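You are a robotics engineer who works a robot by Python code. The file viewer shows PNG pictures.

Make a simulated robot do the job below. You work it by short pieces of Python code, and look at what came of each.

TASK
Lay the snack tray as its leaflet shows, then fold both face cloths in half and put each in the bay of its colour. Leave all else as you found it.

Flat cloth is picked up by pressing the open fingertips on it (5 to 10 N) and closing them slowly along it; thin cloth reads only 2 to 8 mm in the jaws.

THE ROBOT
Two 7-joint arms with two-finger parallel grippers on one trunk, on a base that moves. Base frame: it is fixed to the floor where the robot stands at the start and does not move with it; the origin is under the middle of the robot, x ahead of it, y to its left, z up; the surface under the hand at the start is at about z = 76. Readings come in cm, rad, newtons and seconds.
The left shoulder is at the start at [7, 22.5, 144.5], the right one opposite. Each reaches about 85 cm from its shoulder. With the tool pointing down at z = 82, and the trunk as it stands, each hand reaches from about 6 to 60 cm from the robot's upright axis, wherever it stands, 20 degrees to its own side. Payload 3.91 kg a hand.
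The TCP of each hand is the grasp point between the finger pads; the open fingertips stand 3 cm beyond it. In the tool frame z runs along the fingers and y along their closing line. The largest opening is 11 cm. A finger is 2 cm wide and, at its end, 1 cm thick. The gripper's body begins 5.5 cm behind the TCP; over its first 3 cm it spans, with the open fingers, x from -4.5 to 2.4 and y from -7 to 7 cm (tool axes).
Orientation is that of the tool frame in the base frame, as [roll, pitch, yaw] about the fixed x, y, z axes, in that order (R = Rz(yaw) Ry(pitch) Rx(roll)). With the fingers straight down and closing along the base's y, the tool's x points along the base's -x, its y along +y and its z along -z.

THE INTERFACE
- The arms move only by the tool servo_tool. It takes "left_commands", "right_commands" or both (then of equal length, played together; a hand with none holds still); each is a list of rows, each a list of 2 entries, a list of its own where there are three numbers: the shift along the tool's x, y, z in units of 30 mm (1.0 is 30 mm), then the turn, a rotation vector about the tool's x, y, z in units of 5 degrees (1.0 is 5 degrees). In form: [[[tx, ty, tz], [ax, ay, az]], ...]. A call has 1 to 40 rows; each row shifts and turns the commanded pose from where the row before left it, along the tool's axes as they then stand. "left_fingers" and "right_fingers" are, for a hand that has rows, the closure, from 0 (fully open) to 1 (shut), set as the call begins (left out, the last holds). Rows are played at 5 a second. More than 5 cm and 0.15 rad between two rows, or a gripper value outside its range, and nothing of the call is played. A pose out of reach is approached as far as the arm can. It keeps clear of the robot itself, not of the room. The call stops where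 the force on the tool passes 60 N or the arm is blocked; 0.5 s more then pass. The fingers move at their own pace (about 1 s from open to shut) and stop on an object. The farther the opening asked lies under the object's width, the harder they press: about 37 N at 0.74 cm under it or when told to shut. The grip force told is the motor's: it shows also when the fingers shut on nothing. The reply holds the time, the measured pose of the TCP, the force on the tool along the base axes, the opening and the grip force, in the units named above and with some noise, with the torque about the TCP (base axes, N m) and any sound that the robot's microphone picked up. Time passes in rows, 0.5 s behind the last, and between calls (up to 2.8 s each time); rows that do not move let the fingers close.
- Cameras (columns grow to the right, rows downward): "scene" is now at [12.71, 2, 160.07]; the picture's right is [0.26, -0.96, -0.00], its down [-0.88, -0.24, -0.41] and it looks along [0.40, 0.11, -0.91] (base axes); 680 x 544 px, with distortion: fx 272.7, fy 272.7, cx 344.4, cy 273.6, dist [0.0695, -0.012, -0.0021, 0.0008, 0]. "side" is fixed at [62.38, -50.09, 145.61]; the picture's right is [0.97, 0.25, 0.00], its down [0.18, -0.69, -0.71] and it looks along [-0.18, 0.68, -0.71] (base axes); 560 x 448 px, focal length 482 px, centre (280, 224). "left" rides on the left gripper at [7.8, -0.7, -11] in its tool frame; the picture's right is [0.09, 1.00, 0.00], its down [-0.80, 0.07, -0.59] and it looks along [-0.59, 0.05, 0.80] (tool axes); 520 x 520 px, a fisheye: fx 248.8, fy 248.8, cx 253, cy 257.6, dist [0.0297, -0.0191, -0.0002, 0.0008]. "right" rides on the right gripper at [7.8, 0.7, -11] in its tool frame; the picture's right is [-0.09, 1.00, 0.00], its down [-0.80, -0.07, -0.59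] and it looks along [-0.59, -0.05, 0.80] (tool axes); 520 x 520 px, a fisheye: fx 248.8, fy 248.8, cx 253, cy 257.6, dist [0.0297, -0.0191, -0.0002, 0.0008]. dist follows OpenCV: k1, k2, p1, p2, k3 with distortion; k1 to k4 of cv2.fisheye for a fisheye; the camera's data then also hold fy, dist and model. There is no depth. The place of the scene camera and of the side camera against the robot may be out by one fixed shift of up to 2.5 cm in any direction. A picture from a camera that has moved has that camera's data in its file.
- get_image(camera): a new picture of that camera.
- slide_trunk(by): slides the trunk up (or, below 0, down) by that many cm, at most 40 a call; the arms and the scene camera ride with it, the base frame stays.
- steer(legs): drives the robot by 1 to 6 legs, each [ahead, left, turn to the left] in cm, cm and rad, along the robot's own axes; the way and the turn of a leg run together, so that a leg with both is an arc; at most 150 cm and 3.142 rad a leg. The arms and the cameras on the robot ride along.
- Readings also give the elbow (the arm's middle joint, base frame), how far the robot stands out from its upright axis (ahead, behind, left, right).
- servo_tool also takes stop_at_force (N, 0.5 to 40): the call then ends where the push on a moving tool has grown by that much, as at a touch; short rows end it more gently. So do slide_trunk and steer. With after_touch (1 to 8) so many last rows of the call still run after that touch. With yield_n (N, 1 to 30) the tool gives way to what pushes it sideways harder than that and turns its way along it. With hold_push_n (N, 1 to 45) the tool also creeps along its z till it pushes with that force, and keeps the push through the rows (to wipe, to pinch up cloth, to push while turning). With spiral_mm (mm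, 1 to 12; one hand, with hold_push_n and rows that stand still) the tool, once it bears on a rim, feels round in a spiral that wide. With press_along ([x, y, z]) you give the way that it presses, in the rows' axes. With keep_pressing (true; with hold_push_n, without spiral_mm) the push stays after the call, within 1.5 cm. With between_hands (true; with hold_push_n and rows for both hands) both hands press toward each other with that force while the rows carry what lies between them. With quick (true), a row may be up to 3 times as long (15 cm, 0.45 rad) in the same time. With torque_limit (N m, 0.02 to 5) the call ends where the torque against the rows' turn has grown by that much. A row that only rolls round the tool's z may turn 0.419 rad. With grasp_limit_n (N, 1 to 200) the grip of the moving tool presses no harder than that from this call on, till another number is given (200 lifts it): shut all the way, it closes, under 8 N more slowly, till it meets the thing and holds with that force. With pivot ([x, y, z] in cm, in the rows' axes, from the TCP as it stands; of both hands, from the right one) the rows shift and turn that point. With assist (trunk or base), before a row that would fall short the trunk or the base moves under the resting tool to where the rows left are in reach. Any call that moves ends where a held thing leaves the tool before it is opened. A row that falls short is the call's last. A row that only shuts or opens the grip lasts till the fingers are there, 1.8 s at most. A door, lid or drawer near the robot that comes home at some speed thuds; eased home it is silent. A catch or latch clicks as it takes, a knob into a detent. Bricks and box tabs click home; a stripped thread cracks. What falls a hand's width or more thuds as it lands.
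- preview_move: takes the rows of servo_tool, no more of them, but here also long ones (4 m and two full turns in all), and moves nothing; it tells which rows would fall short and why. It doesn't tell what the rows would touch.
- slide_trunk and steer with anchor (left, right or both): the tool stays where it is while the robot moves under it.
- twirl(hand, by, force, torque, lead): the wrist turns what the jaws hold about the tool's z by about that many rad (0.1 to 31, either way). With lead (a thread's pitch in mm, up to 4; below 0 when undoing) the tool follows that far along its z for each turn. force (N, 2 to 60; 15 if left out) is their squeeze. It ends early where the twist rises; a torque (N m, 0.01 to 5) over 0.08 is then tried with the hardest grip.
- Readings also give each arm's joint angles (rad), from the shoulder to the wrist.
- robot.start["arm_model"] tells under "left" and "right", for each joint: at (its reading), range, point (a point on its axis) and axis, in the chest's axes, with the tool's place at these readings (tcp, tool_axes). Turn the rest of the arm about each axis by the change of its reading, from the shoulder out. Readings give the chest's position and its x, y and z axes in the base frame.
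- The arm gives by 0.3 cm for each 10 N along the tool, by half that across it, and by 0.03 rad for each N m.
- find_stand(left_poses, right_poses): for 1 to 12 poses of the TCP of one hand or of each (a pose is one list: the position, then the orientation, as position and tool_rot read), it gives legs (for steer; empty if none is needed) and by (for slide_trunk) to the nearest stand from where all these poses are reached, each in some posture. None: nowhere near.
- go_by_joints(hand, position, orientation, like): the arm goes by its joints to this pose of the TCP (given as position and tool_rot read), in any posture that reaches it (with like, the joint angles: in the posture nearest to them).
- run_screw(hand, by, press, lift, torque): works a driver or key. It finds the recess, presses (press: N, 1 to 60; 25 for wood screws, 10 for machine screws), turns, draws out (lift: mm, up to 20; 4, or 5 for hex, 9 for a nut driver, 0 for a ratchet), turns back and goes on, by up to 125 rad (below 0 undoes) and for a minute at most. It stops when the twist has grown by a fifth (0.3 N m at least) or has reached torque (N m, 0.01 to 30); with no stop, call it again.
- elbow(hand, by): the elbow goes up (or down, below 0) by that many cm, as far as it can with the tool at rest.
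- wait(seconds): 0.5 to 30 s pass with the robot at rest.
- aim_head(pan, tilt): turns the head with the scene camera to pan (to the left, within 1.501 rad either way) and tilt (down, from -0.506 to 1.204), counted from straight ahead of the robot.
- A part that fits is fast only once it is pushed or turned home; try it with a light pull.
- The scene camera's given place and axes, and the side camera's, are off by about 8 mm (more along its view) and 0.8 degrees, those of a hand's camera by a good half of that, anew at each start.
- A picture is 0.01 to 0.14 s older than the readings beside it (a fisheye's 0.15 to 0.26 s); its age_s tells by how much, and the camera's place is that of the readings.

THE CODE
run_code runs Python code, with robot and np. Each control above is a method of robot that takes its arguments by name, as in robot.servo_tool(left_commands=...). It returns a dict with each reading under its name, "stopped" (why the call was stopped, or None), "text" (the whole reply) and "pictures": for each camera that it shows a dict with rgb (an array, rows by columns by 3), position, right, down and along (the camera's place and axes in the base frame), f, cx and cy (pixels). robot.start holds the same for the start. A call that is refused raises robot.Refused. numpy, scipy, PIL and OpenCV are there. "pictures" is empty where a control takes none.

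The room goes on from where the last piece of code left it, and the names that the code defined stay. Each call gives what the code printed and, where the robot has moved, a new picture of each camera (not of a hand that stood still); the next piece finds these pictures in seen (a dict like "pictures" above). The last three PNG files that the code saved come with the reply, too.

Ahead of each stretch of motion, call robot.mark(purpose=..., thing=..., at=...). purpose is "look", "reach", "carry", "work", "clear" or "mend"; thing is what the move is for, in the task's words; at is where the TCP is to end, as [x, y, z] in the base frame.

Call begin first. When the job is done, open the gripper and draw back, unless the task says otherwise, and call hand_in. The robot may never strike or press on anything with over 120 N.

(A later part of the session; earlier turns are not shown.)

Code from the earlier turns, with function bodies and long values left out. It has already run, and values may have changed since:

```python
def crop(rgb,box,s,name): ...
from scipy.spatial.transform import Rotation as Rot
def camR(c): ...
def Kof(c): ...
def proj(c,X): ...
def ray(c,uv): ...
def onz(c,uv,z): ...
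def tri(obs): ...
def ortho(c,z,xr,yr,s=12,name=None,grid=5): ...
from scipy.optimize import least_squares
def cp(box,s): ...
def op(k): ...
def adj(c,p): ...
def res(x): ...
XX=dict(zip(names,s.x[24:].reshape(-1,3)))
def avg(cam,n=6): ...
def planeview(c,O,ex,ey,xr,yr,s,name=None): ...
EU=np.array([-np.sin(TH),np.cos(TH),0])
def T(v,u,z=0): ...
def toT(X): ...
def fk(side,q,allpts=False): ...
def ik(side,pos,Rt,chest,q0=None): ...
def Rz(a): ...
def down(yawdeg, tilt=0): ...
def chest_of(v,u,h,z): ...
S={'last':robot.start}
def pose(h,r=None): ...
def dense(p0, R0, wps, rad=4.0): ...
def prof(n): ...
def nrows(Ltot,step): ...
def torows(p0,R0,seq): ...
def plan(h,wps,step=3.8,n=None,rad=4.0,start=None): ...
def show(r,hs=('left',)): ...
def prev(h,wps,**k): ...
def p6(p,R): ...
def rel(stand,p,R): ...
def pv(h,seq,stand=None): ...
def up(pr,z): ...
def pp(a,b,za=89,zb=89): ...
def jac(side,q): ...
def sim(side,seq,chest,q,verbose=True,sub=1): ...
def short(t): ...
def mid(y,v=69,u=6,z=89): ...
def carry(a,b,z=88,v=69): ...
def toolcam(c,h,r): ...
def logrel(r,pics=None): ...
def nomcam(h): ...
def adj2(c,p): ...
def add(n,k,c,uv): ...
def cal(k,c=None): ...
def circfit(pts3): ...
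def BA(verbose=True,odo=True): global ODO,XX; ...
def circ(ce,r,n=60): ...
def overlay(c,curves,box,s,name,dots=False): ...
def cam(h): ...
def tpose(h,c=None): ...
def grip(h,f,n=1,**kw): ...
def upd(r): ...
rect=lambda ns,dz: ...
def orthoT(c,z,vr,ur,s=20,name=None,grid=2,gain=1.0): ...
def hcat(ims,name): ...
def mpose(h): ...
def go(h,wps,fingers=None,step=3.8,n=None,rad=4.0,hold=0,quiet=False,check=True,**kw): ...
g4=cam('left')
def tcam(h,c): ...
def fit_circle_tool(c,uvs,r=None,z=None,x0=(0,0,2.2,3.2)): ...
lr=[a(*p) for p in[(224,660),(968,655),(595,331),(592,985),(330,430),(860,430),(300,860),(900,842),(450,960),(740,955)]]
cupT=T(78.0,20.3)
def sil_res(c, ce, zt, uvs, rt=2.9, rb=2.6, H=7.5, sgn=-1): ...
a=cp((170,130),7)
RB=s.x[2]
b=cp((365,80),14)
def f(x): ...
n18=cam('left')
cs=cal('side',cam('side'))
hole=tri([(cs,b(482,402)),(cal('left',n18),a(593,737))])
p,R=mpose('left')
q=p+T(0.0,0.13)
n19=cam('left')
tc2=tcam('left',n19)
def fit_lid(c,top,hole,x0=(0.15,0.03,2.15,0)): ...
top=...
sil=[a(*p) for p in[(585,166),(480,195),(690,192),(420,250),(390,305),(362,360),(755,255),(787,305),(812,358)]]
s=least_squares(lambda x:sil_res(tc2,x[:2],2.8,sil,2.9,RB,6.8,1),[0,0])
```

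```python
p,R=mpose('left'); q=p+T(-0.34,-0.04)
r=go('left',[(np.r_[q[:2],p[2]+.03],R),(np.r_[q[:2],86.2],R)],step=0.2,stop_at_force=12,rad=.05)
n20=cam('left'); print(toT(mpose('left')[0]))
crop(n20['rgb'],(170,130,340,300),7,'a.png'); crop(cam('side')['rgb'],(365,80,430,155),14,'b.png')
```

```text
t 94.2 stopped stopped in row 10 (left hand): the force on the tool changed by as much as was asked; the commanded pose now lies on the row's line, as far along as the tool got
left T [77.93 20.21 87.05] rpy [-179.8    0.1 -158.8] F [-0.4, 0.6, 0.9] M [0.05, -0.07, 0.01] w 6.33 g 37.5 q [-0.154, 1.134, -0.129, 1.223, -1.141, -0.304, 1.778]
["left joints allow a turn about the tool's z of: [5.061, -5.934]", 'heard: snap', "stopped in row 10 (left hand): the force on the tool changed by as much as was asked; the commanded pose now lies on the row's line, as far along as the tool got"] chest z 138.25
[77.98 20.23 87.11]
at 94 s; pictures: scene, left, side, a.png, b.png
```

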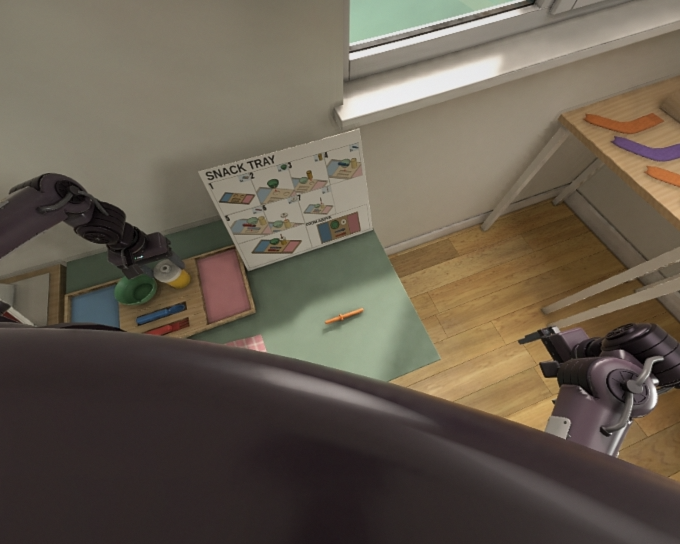

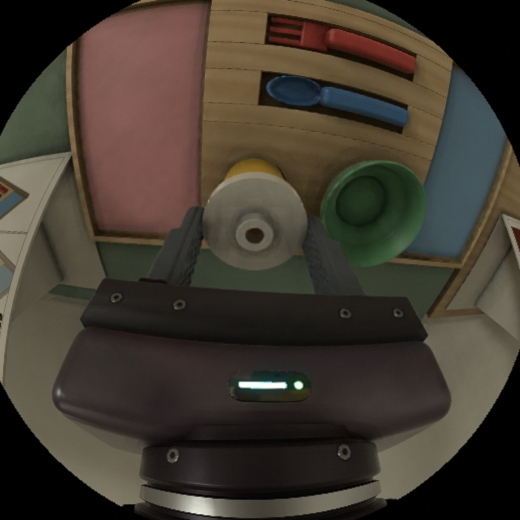

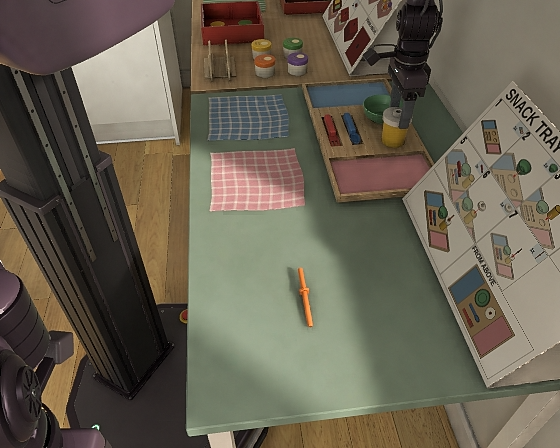

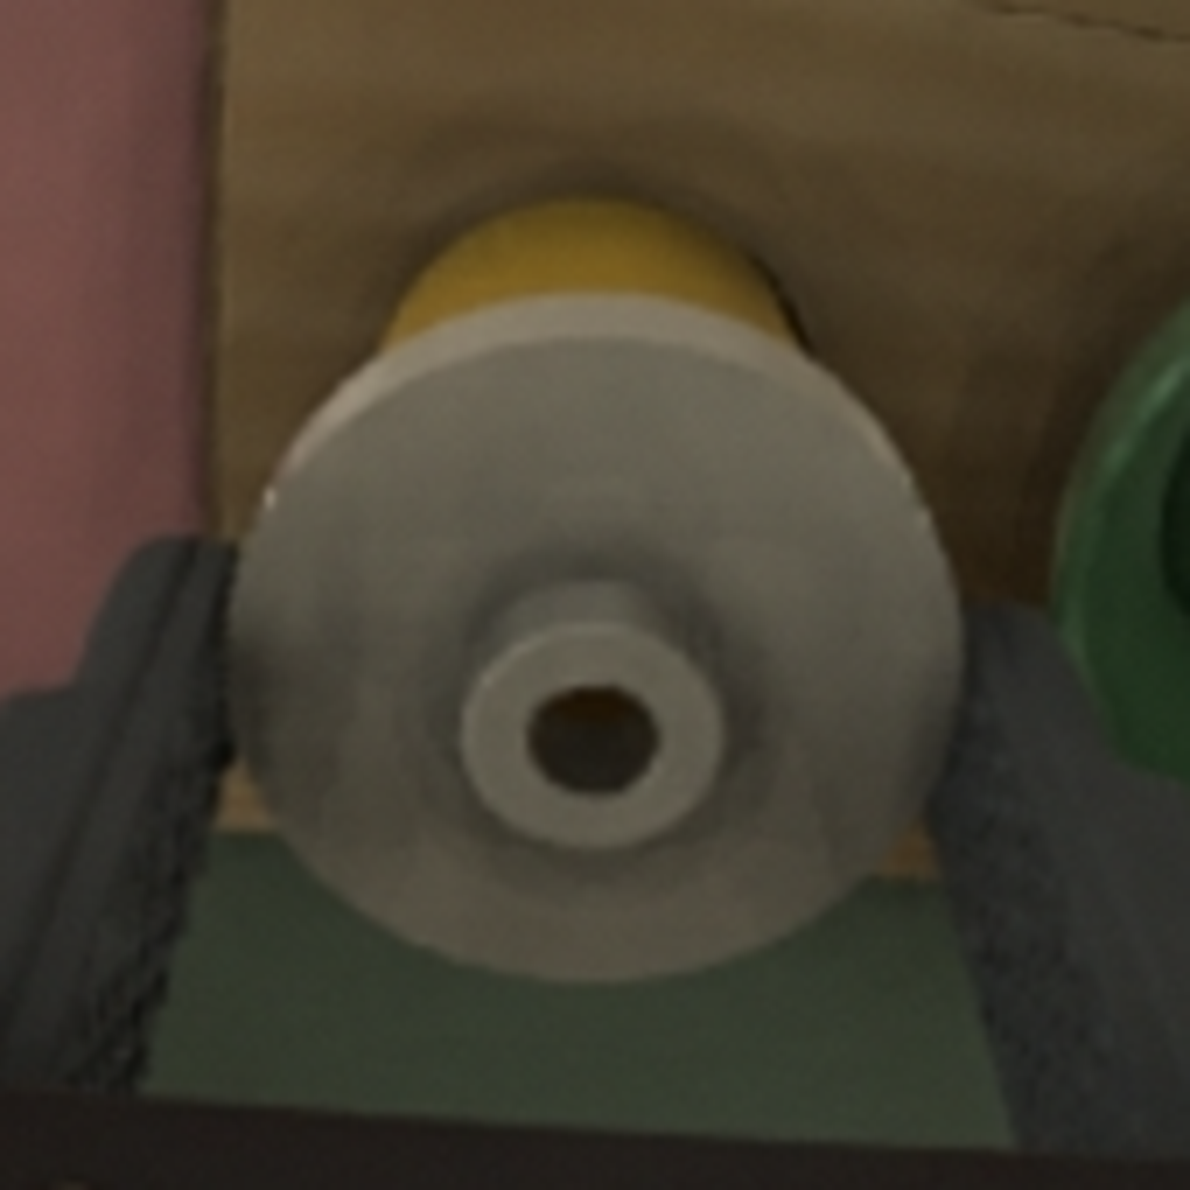

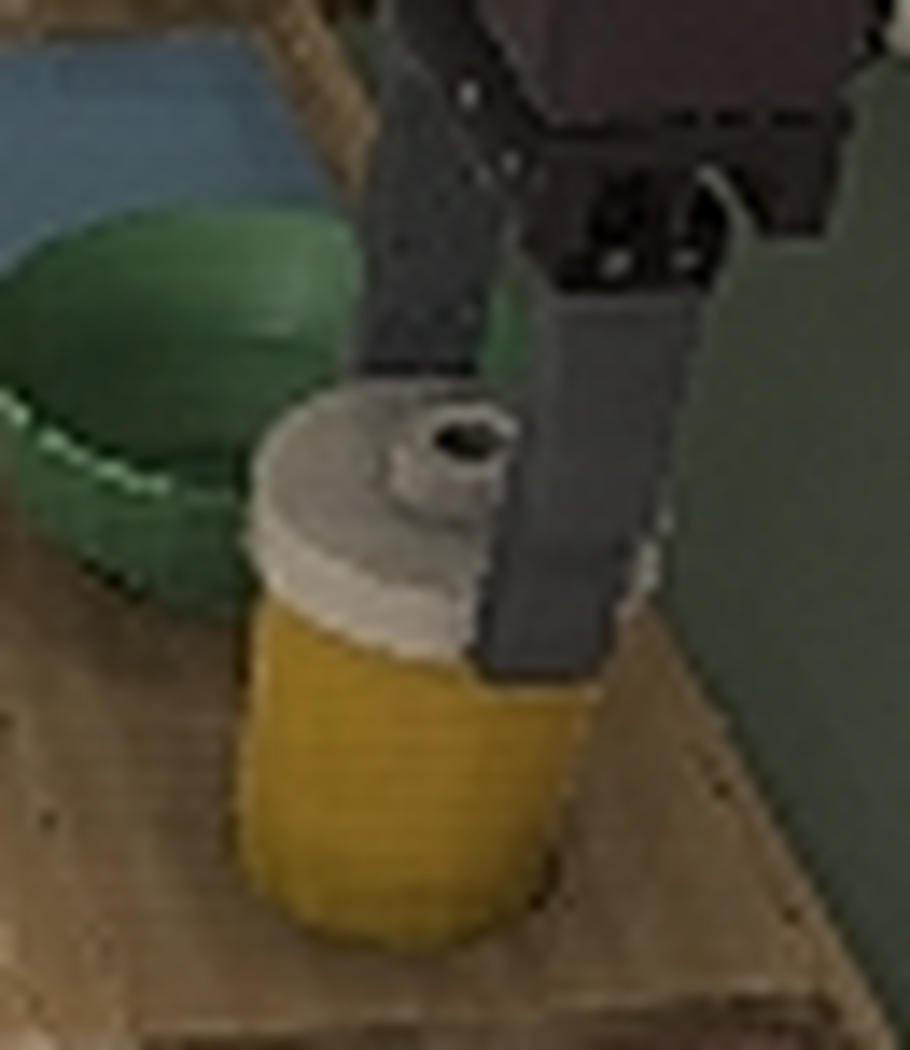

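```python
p,R=mpose('left'); sdA=avg('side',3)
r=go('left',[(p+[0,0,0.45],R)],step=0.25,hold=1)
n21=cam('left'); sdB=avg('side',3); print(toT(mpose('left')[0]))
hcat([crop(x['rgb'],(210,145,300,200),7,'t.png') for x in(n20,n21)],'a.png'); hcat([crop(x['rgb'],(375,95,420,155),14,'t.png') for x in(sdA,sdB)],'b.png')
```

```text
t 95.3 stopped None
left T [77.8  20.2  87.35] rpy [-179.9    0.2 -159.1] F [1.5, 1.0, -1.1] M [0.07, -0.14, -0.01] w 6.33 g 36.8 q [-0.176, 1.145, -0.115, 1.246, -1.14, -0.298, 1.792]
["left joints allow a turn about the tool's z of: [5.061, -5.934]"] chest z 138.26
[77.84 20.23 87.37]
at 95 s; pictures: scene, side, a.png, t.png, b.png
```

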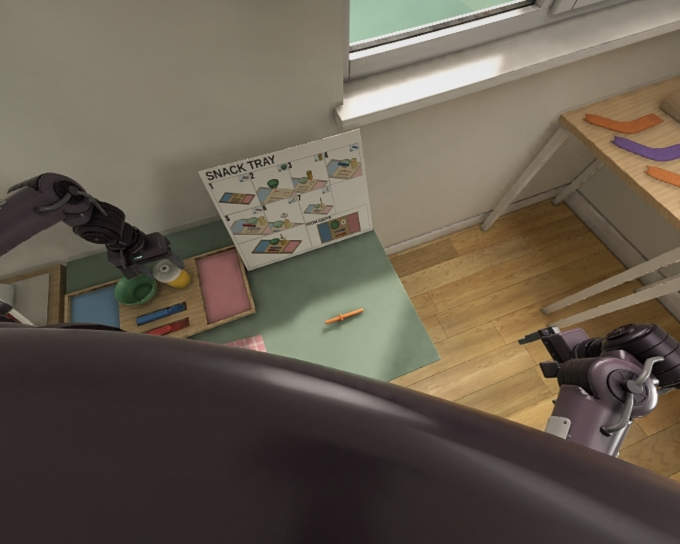

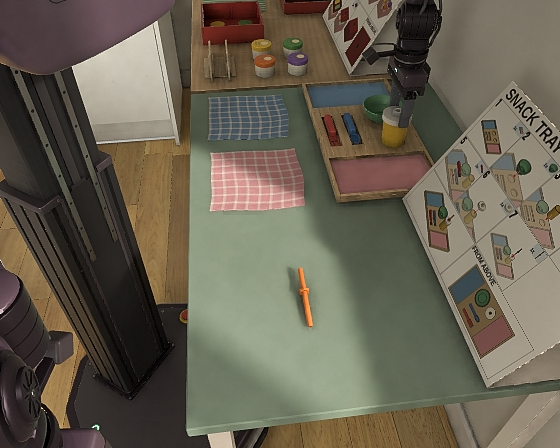

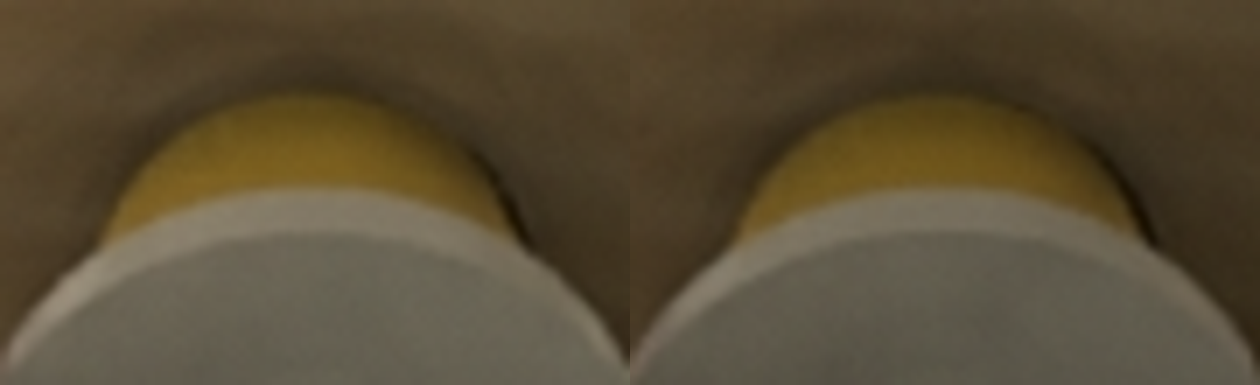

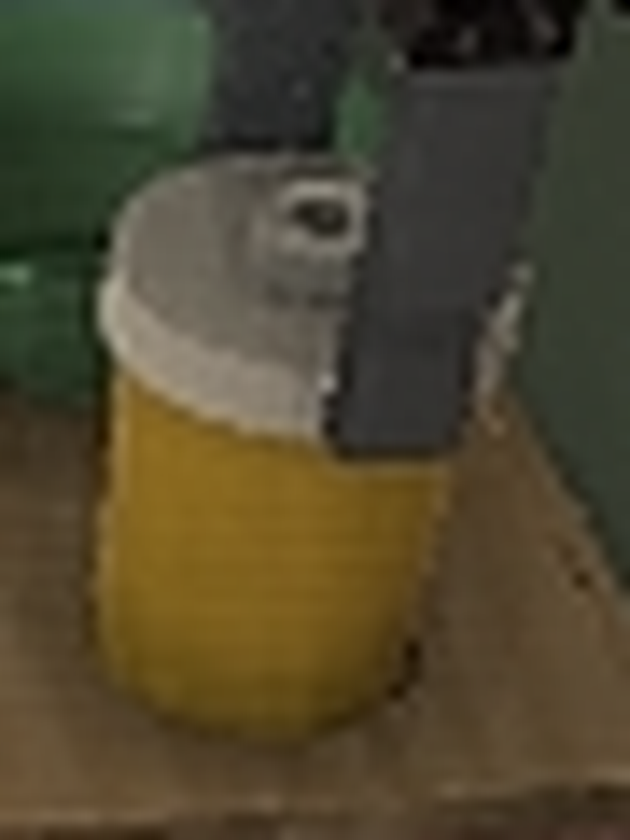

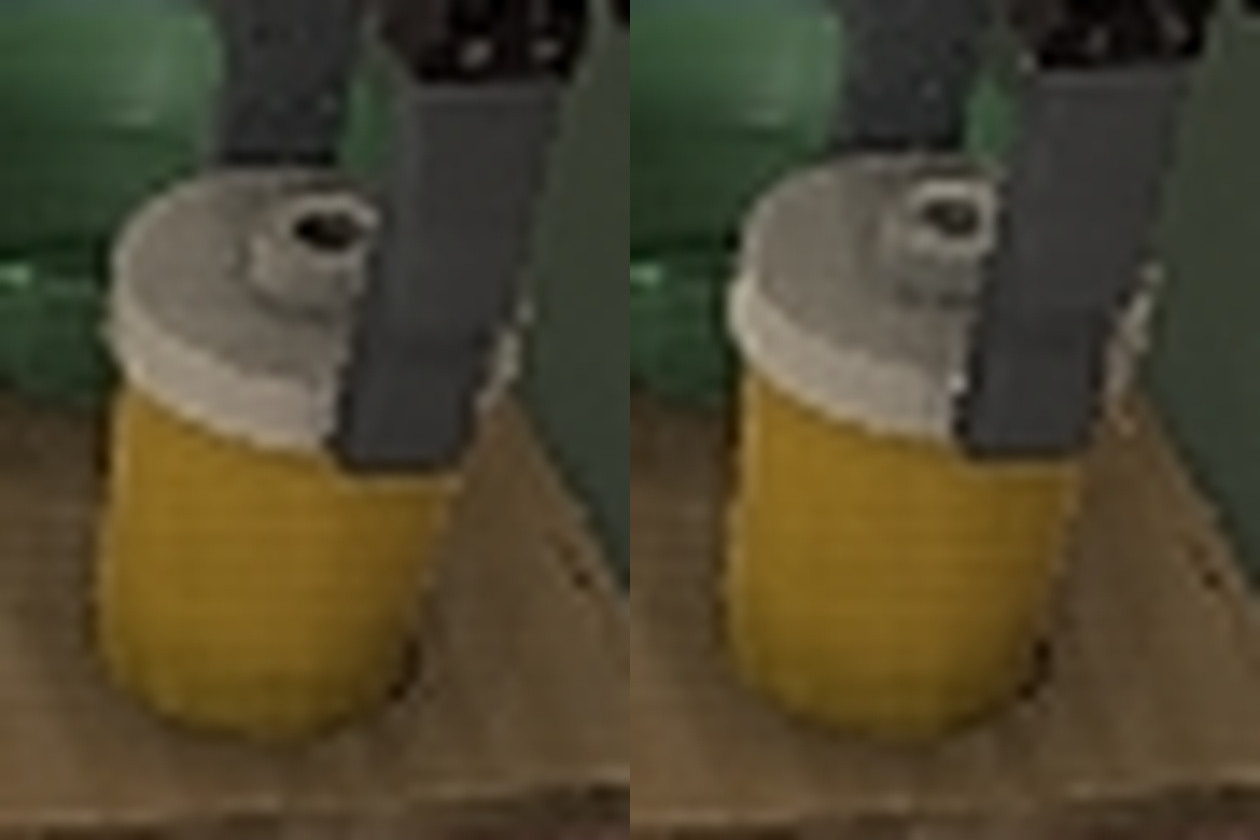

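```python
p,R=mpose('left'); q=p+T(0.2,0.08)
r=go('left',[(np.r_[q[:2],p[2]-.1],R),(np.r_[q[:2],86.1],R)],step=0.25,stop_at_force=18,rad=.05)
robot.mark(purpose='clear',thing='lid',at=[*cupT[:2],92])
r=grip('left',0.25)
n22=cam('left'); print(toT(mpose('left')[0]))
crop(n22['rgb'],(170,130,340,300),7,'a.png'); crop(cam('side')['rgb'],(365,80,430,155),14,'b.png')
```

```text
t 97.5 stopped stopped in row 8 (left hand): the force on the tool changed by as much as was asked; the commanded pose now lies on the row's line, as far along as the tool got
left T [78.16 20.39 87.  ] rpy [-179.7   -0.1 -159. ] F [0.3, -1.0, 3.5] M [-0.03, 0.03, -0.05] w 6.33 g 36.4 q [-0.136, 1.131, -0.136, 1.204, -1.147, -0.302, 1.766]
["left joints allow a turn about the tool's z of: [5.061, -5.934]", "stopped in row 8 (left hand): the force on the tool changed by as much as was asked; the commanded pose now lies on the row's line, as far along as the tool got"] chest z 138.22
t 98.0 stopped None
left T [78.07 20.24 86.88] rpy [-179.6   -0.2 -158.9] F [0.4, 0.7, -0.8] M [0.0, -0.01, -0.01] w 8.26 g 0.2 q [-0.141, 1.129, -0.136, 1.208, -1.145, -0.302, 1.768]
["left joints allow a turn about the tool's z of: [5.061, -5.934]"] chest z 138.19
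[78.08 20.29 86.87]
at 98 s; pictures: scene, left, side, a.png, b.png
```

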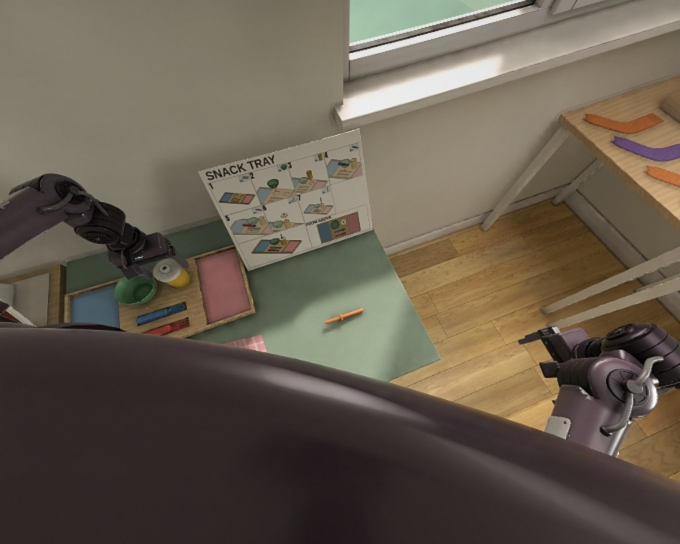

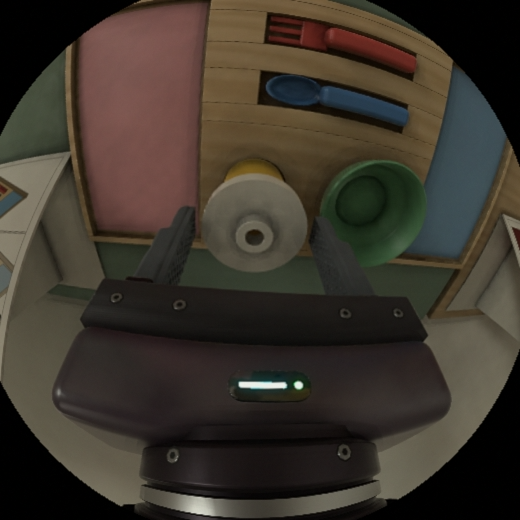

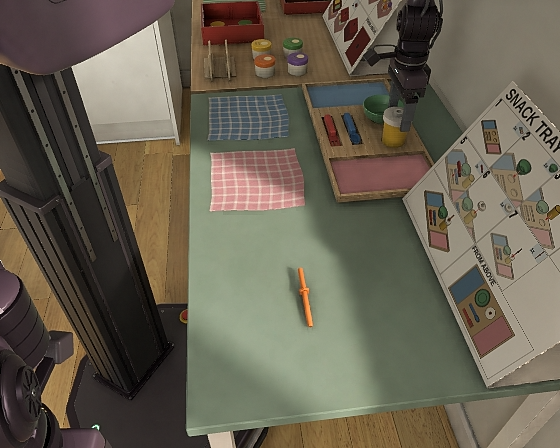

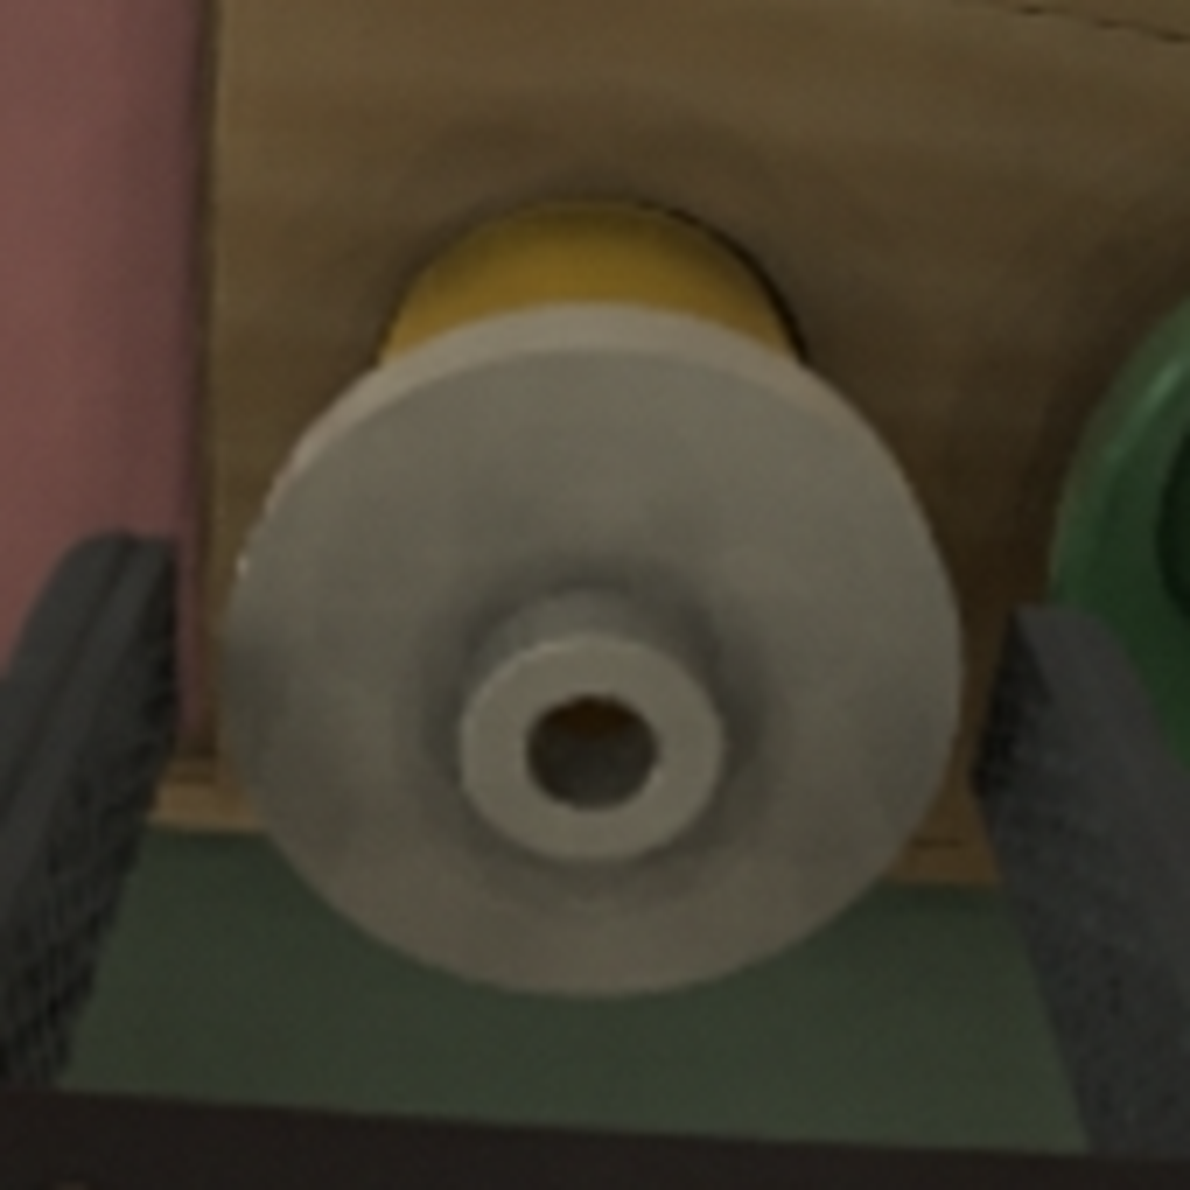

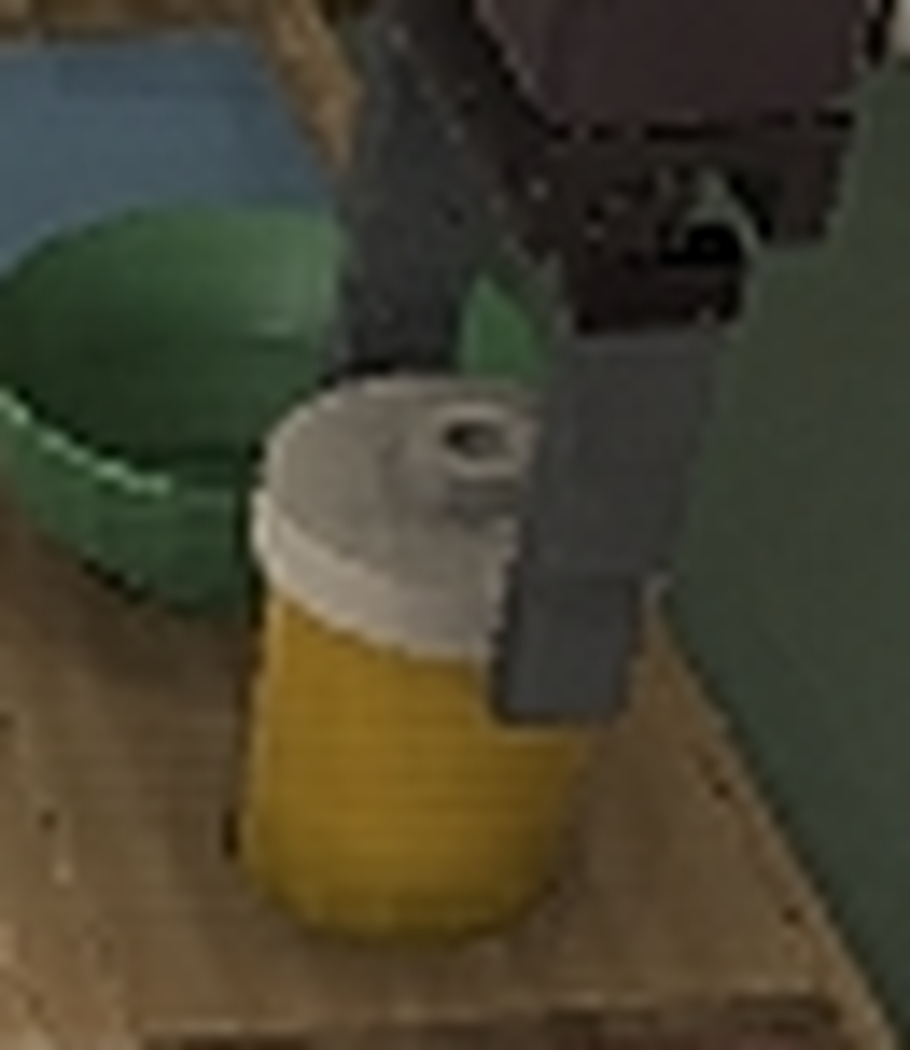

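```python
hole=tri([(cal('side',cam('side')),b(468,438)),(cal('left',n22),a(592,750))])[0]; print(toT(hole))
p,R=mpose('left')
def strawposes(tilt,yaw):
    Rg=down(111,-tilt); t=np.radians(tilt)
    zt=75.9+0.15+3*np.cos(t)+np.sin(t); ahead=3*np.sin(t)+np.cos(t)
    G=T(50.54,-19.5+ahead+0.4,zt)
    Ri=down(yaw,90-tilt-4.4)
    return G,Rg,Ri
for tilt in(45,35):
  for yaw in(21,45,70,0):
    G,Rg,Ri=strawposes(tilt,yaw)
    wp=[(p+[0,0,4.5],R),(T(62,6,91),down(60,-15)),(G+[0,0,5]+2*EU,Rg),(G,Rg),(G+[0,0,8],Rg),(T(64,5,95),down((111+yaw)/2,5)),(T(76.5,20,98),Ri),(T(76.5,20,90),Ri)]
    print(tilt,yaw,pv('left',wp))
```

```text
[77.83 20.33 85.63]
45 21 left hand would fall short: row 6, 7 (row 6: joint 5, 7 at its end (1 is at the shoulder); short by 16.2 cm and 0.698 rad; another posture of the arm reaches the last pose; with assist the robot looks for a place from which the rows are in reach)
45 45 left hand would fall short: row 6, 7 (row 6: joint 5, 7 at its end (1 is at the shoulder); short by 16.2 cm and 0.628 rad; another posture of the arm reaches the last pose; with assist the robot looks for a place from which the rows are in reach)
45 70 left hand would fall short: row 6, 7, 8 (row 6: joint 5, 7 at its end (1 is at the shoulder); short by 16.6 cm and 0.593 rad; another posture of the arm reaches the last pose; with assist the robot looks for a place from which the rows are in reach)
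45 0 left hand would fall short: row 6, 7 (row 6: joint 5, 7 at its end (1 is at the shoulder); short by 15.5 cm and 0.75 rad; another posture of the arm reaches the last pose; with assist the robot looks for a place from which the rows are in reach)
35 21 left hand would fall short: row 6, 7 (row 6: joint 5, 7 at its end (1 is at the shoulder); short by 17.2 cm and 0.663 rad; another posture of the arm reaches the last pose; with assist the robot looks for a place from which the rows are in reach)
35 45 left hand would fall short: row 6, 7 (row 6: joint 5, 7 at its end (1 is at the shoulder); short by 17.3 cm and 0.593 rad; another posture of the arm reaches the last pose; with assist the robot looks for a place from which the rows are in reach)
35 70 left hand would fall short: row 6, 7, 8 (row 6: the arm would meet the robot's body; short by 17.8 cm and 0.506 rad; another posture of the arm reaches the last pose; with assist the robot looks for a place from which the rows are in reach)
35 0 left hand would fall short: row 6, 7 (row 6: joint 5, 7 at its end (1 is at the shoulder); short by 17.3 cm and 0.75 rad; another posture of the arm reaches the last pose; with assist the robot looks for a place from which the rows are in reach)
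at 98 s; pictures: scene, side
```

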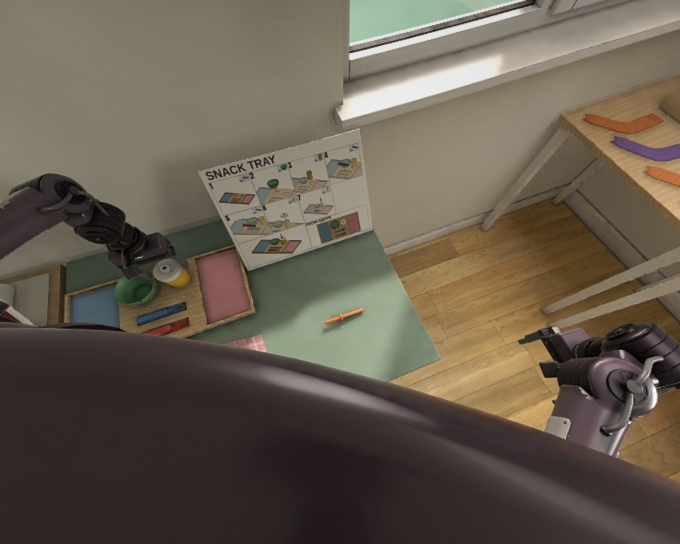

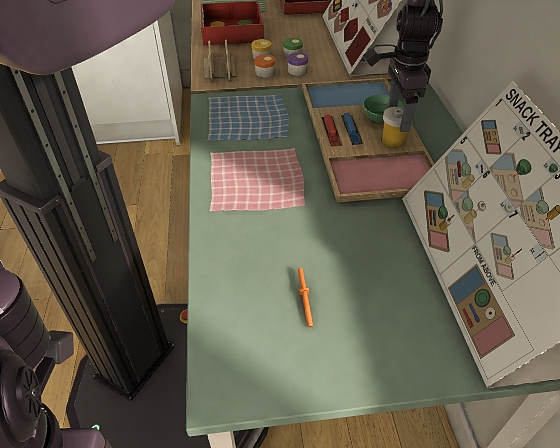

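```python
rl=S['last']; ch=(np.array(rl['chest position']),np.array(rl['chest axes']).T)
G,Rg,Ri=strawposes(45,21)
base=[(p+[0,0,4.5],R),(T(62,6,91),down(60,-15)),(G+[0,0,5]+2*EU,Rg),(G,Rg),(G+[0,0,8],Rg)]
qs=sim('left',base+[(T(64,5,95),down(66,5)),(T(76.5,20,98),Ri),(T(76.5,20,90),Ri)],ch,rl['left_joint angles'])
for yaw in(-30,0,21,60,90,111):
    Ri=down(yaw,40.6)
    for name,midw in dict(none=[],yawfirst=[(T(62,0,92),down(yaw,-20))],yawfirst2=[(T(60,-5,88),down(60,-40)),(T(68,8,92),down(yaw,-15))],pitchfirst=[(T(60,-5,93),down(111,0))],pitch2=[(T(58,-12,94),down(100,30))]).items():
        print(yaw,name,short(pv('left',base+midw+[(T(76.5,20,98),Ri),(T(76.5,20,90),Ri)])))
```

```text
q [-0.23  1.22 -0.04  1.33 -1.22 -0.26  1.87] elbow [  6.18  50.63 -10.46] min|y| 49.9 err 0.00
   q [-0.4   0.97  0.09  1.81 -1.4  -0.36  2.93] elbow [  1.93  47.39 -16.11] min|y| 47.4 err 0.00
   q [-0.58  0.13  0.09  1.77 -0.84 -0.43  2.9 ] elbow [ -7.95  26.57 -25.96] min|y| 26.6 err 0.00
   q [-0.47  0.1   0.03  1.55 -0.75 -0.37  2.78] elbow [ -5.19  25.6  -27.45] min|y| 25.6 err 0.00
   q [-0.58  0.11  0.07  1.86 -0.86 -0.51  2.97] elbow [ -7.91  25.9  -26.08] min|y| 25.6 err 0.00
   q [-0.25  0.93  0.01  2.01 -1.47 -0.79  3.  ] elbow [  4.16  46.41 -17.99] min|y| 27.2 err 9.16
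   q [-1.15  0.84  0.65  2.   -0.28 -0.58  1.46] elbow [-10.16  45.67  -9.21] min|y| 45.7 err 1.01
   q [-0.97  0.89  0.3   1.78 -0.04 -0.51  1.37] elbow [ -7.45  46.2  -11.95] min|y| 45.8 err 0.00
-30 none ok
-30 yawfirst ok
-30 yawfirst2 ok
-30 pitchfirst 6, 7|robot's body|9.0
-30 pitch2 6, 7|he shoulder)|1.0
0 none ok
0 yawfirst ok
0 yawfirst2 ok
0 pitchfirst 6, 7|robot's body|9.0
0 pitch2 6, 7|he shoulder)|1.0
21 none ok
21 yawfirst ok
21 yawfirst2 ok
21 pitchfirst 6, 7|robot's body|9.0
21 pitch2 6, 7|he shoulder)|1.0
60 none 6|he shoulder)|25.9
60 yawfirst 6, 7|he shoulder)|11.6
60 yawfirst2 ok
60 pitchfirst 6, 7, 8|robot's body|9.0
60 pitch2 6, 7|he shoulder)|1.0
90 none 6, 7|he shoulder)|33.5
90 yawfirst 6, 7, 8|he shoulder)|11.3
90 yawfirst2 7, 8, 9|he shoulder)|8.4
90 pitchfirst 6, 7, 8|robot's body|9.0
90 pitch2 6, 7|he shoulder)|1.0
111 none 6, 7|robot's body|37.0
111 yawfirst 6, 7, 8|robot's body|10.6
111 yawfirst2 7, 8, 9|he shoulder)|11.2
111 pitchfirst 6, 7, 8|robot's body|9.0
111 pitch2 6, 7|he shoulder)|1.0
at 98 s; pictures: scene, side
```

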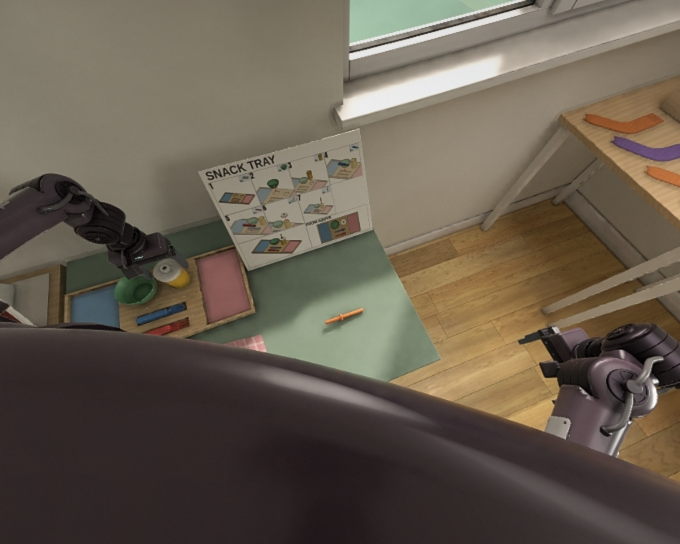

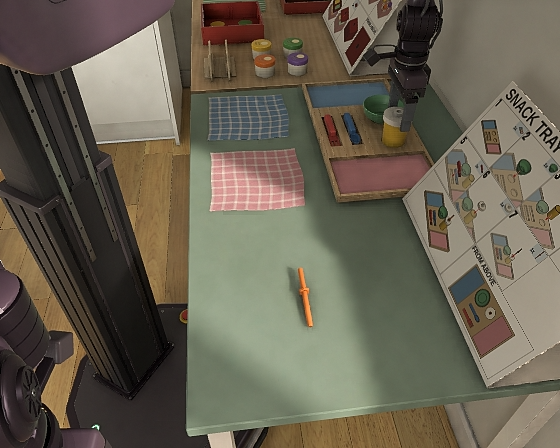

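```python
G,Rg,Ri=strawposes(45,21); print(toT(G))
robot.mark(purpose='reach',thing='straw',at=G.tolist())
wp=[(p+[0,0,4.3],R),(T(62,6,90.5),down(60,-15)),(G+[0,0,3.5]+1.5*EU,Rg)]
r=go('left',wp,step=4.0,rad=2.5,hold=2)
n23=cam('left'); print(toT(mpose('left')[0]))
overlay(cal('left',n23),[np.linspace(XX['strawL'],XX['strawR'],10)],(160,60,360,330),4.5,'a.png')
```

```text
[ 50.54 -16.27  78.88]
t 102.7 stopped None
left T [ 50.48 -14.66  82.13] rpy [-179.7  -44.7  -69. ] F [-0.6, -0.3, -0.4] M [0.02, 0.0, 0.02] w 8.26 g 0.2 q [-0.559, 0.073, 0.112, 1.7, -0.833, -0.435, 2.819]
["left joints allow a turn about the tool's z of: [6.283, -0.349]"] chest z 138.2
[ 50.49 -14.75  82.16]
at 103 s; pictures: scene, left, side, a.png
```

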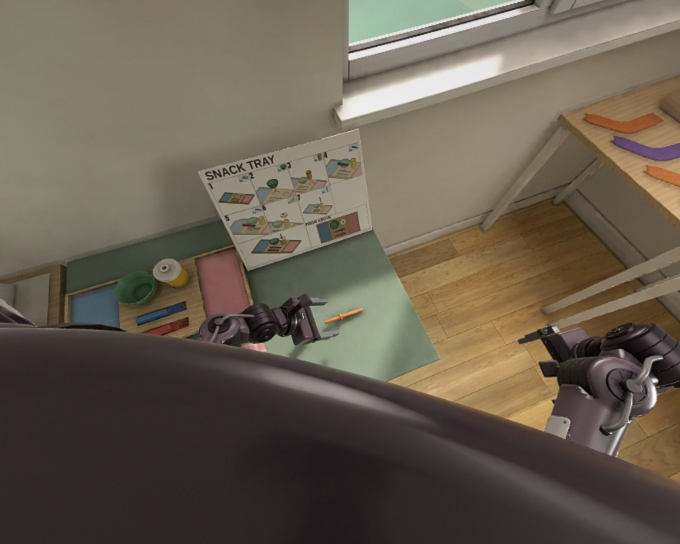

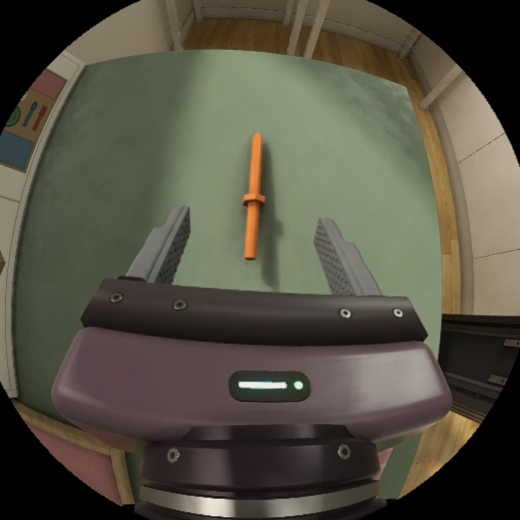

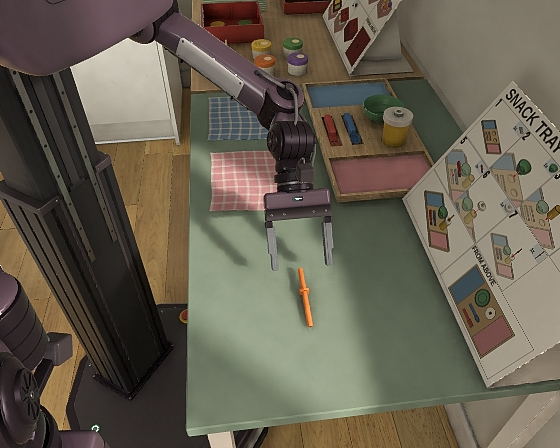

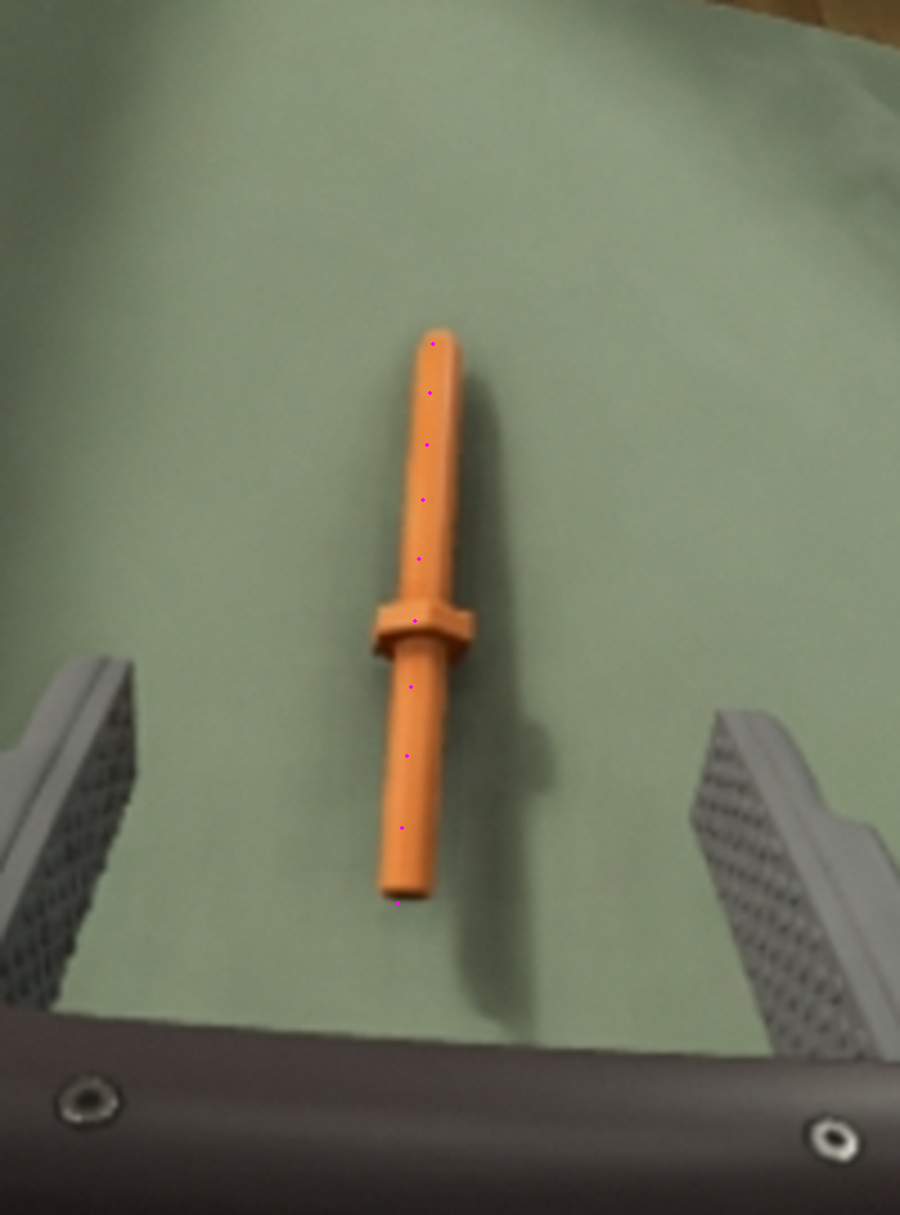

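```python
G=T(50.42,-16.35,78.9)
r=go('left',[(G+[0,0,1.0],Rg),(G,Rg)],step=0.9,fingers=0.72,stop_at_force=4,rad=.5)
r=grip('left',1,grasp_limit_n=35,n=2)
g5=cam('left'); pg=mpose('left'); print(toT(pg[0]))
crop(g5['rgb'],(170,100,340,300),6,'a.png'); crop(cam('side')['rgb'],(265,220,345,340),9,'b.png')
```

```text
t 104.8 stopped None
left T [ 50.41 -16.34  78.85] rpy [-179.9  -45.1  -69.2] F [0.0, 0.7, 0.2] M [-0.02, 0.0, -0.03] w 3.08 g 0.0 q [-0.482, 0.056, 0.075, 1.546, -0.778, -0.394, 2.738]
["left joints allow a turn about the tool's z of: [6.283, -0.349]"] chest z 138.2
t 105.9 stopped None
left T [ 50.38 -16.51  79.  ] rpy [180.  -45.  -69.2] F [-0.4, -0.1, -0.2] M [0.01, -0.04, -0.04] w 0.76 g 37.0 q [-0.48, 0.056, 0.075, 1.548, -0.778, -0.398, 2.74]
["left joints allow a turn about the tool's z of: [6.283, -0.349]"] chest z 138.2
[ 50.51 -16.55  79.01]
at 106 s; pictures: scene, left, side, a.png, b.png
```

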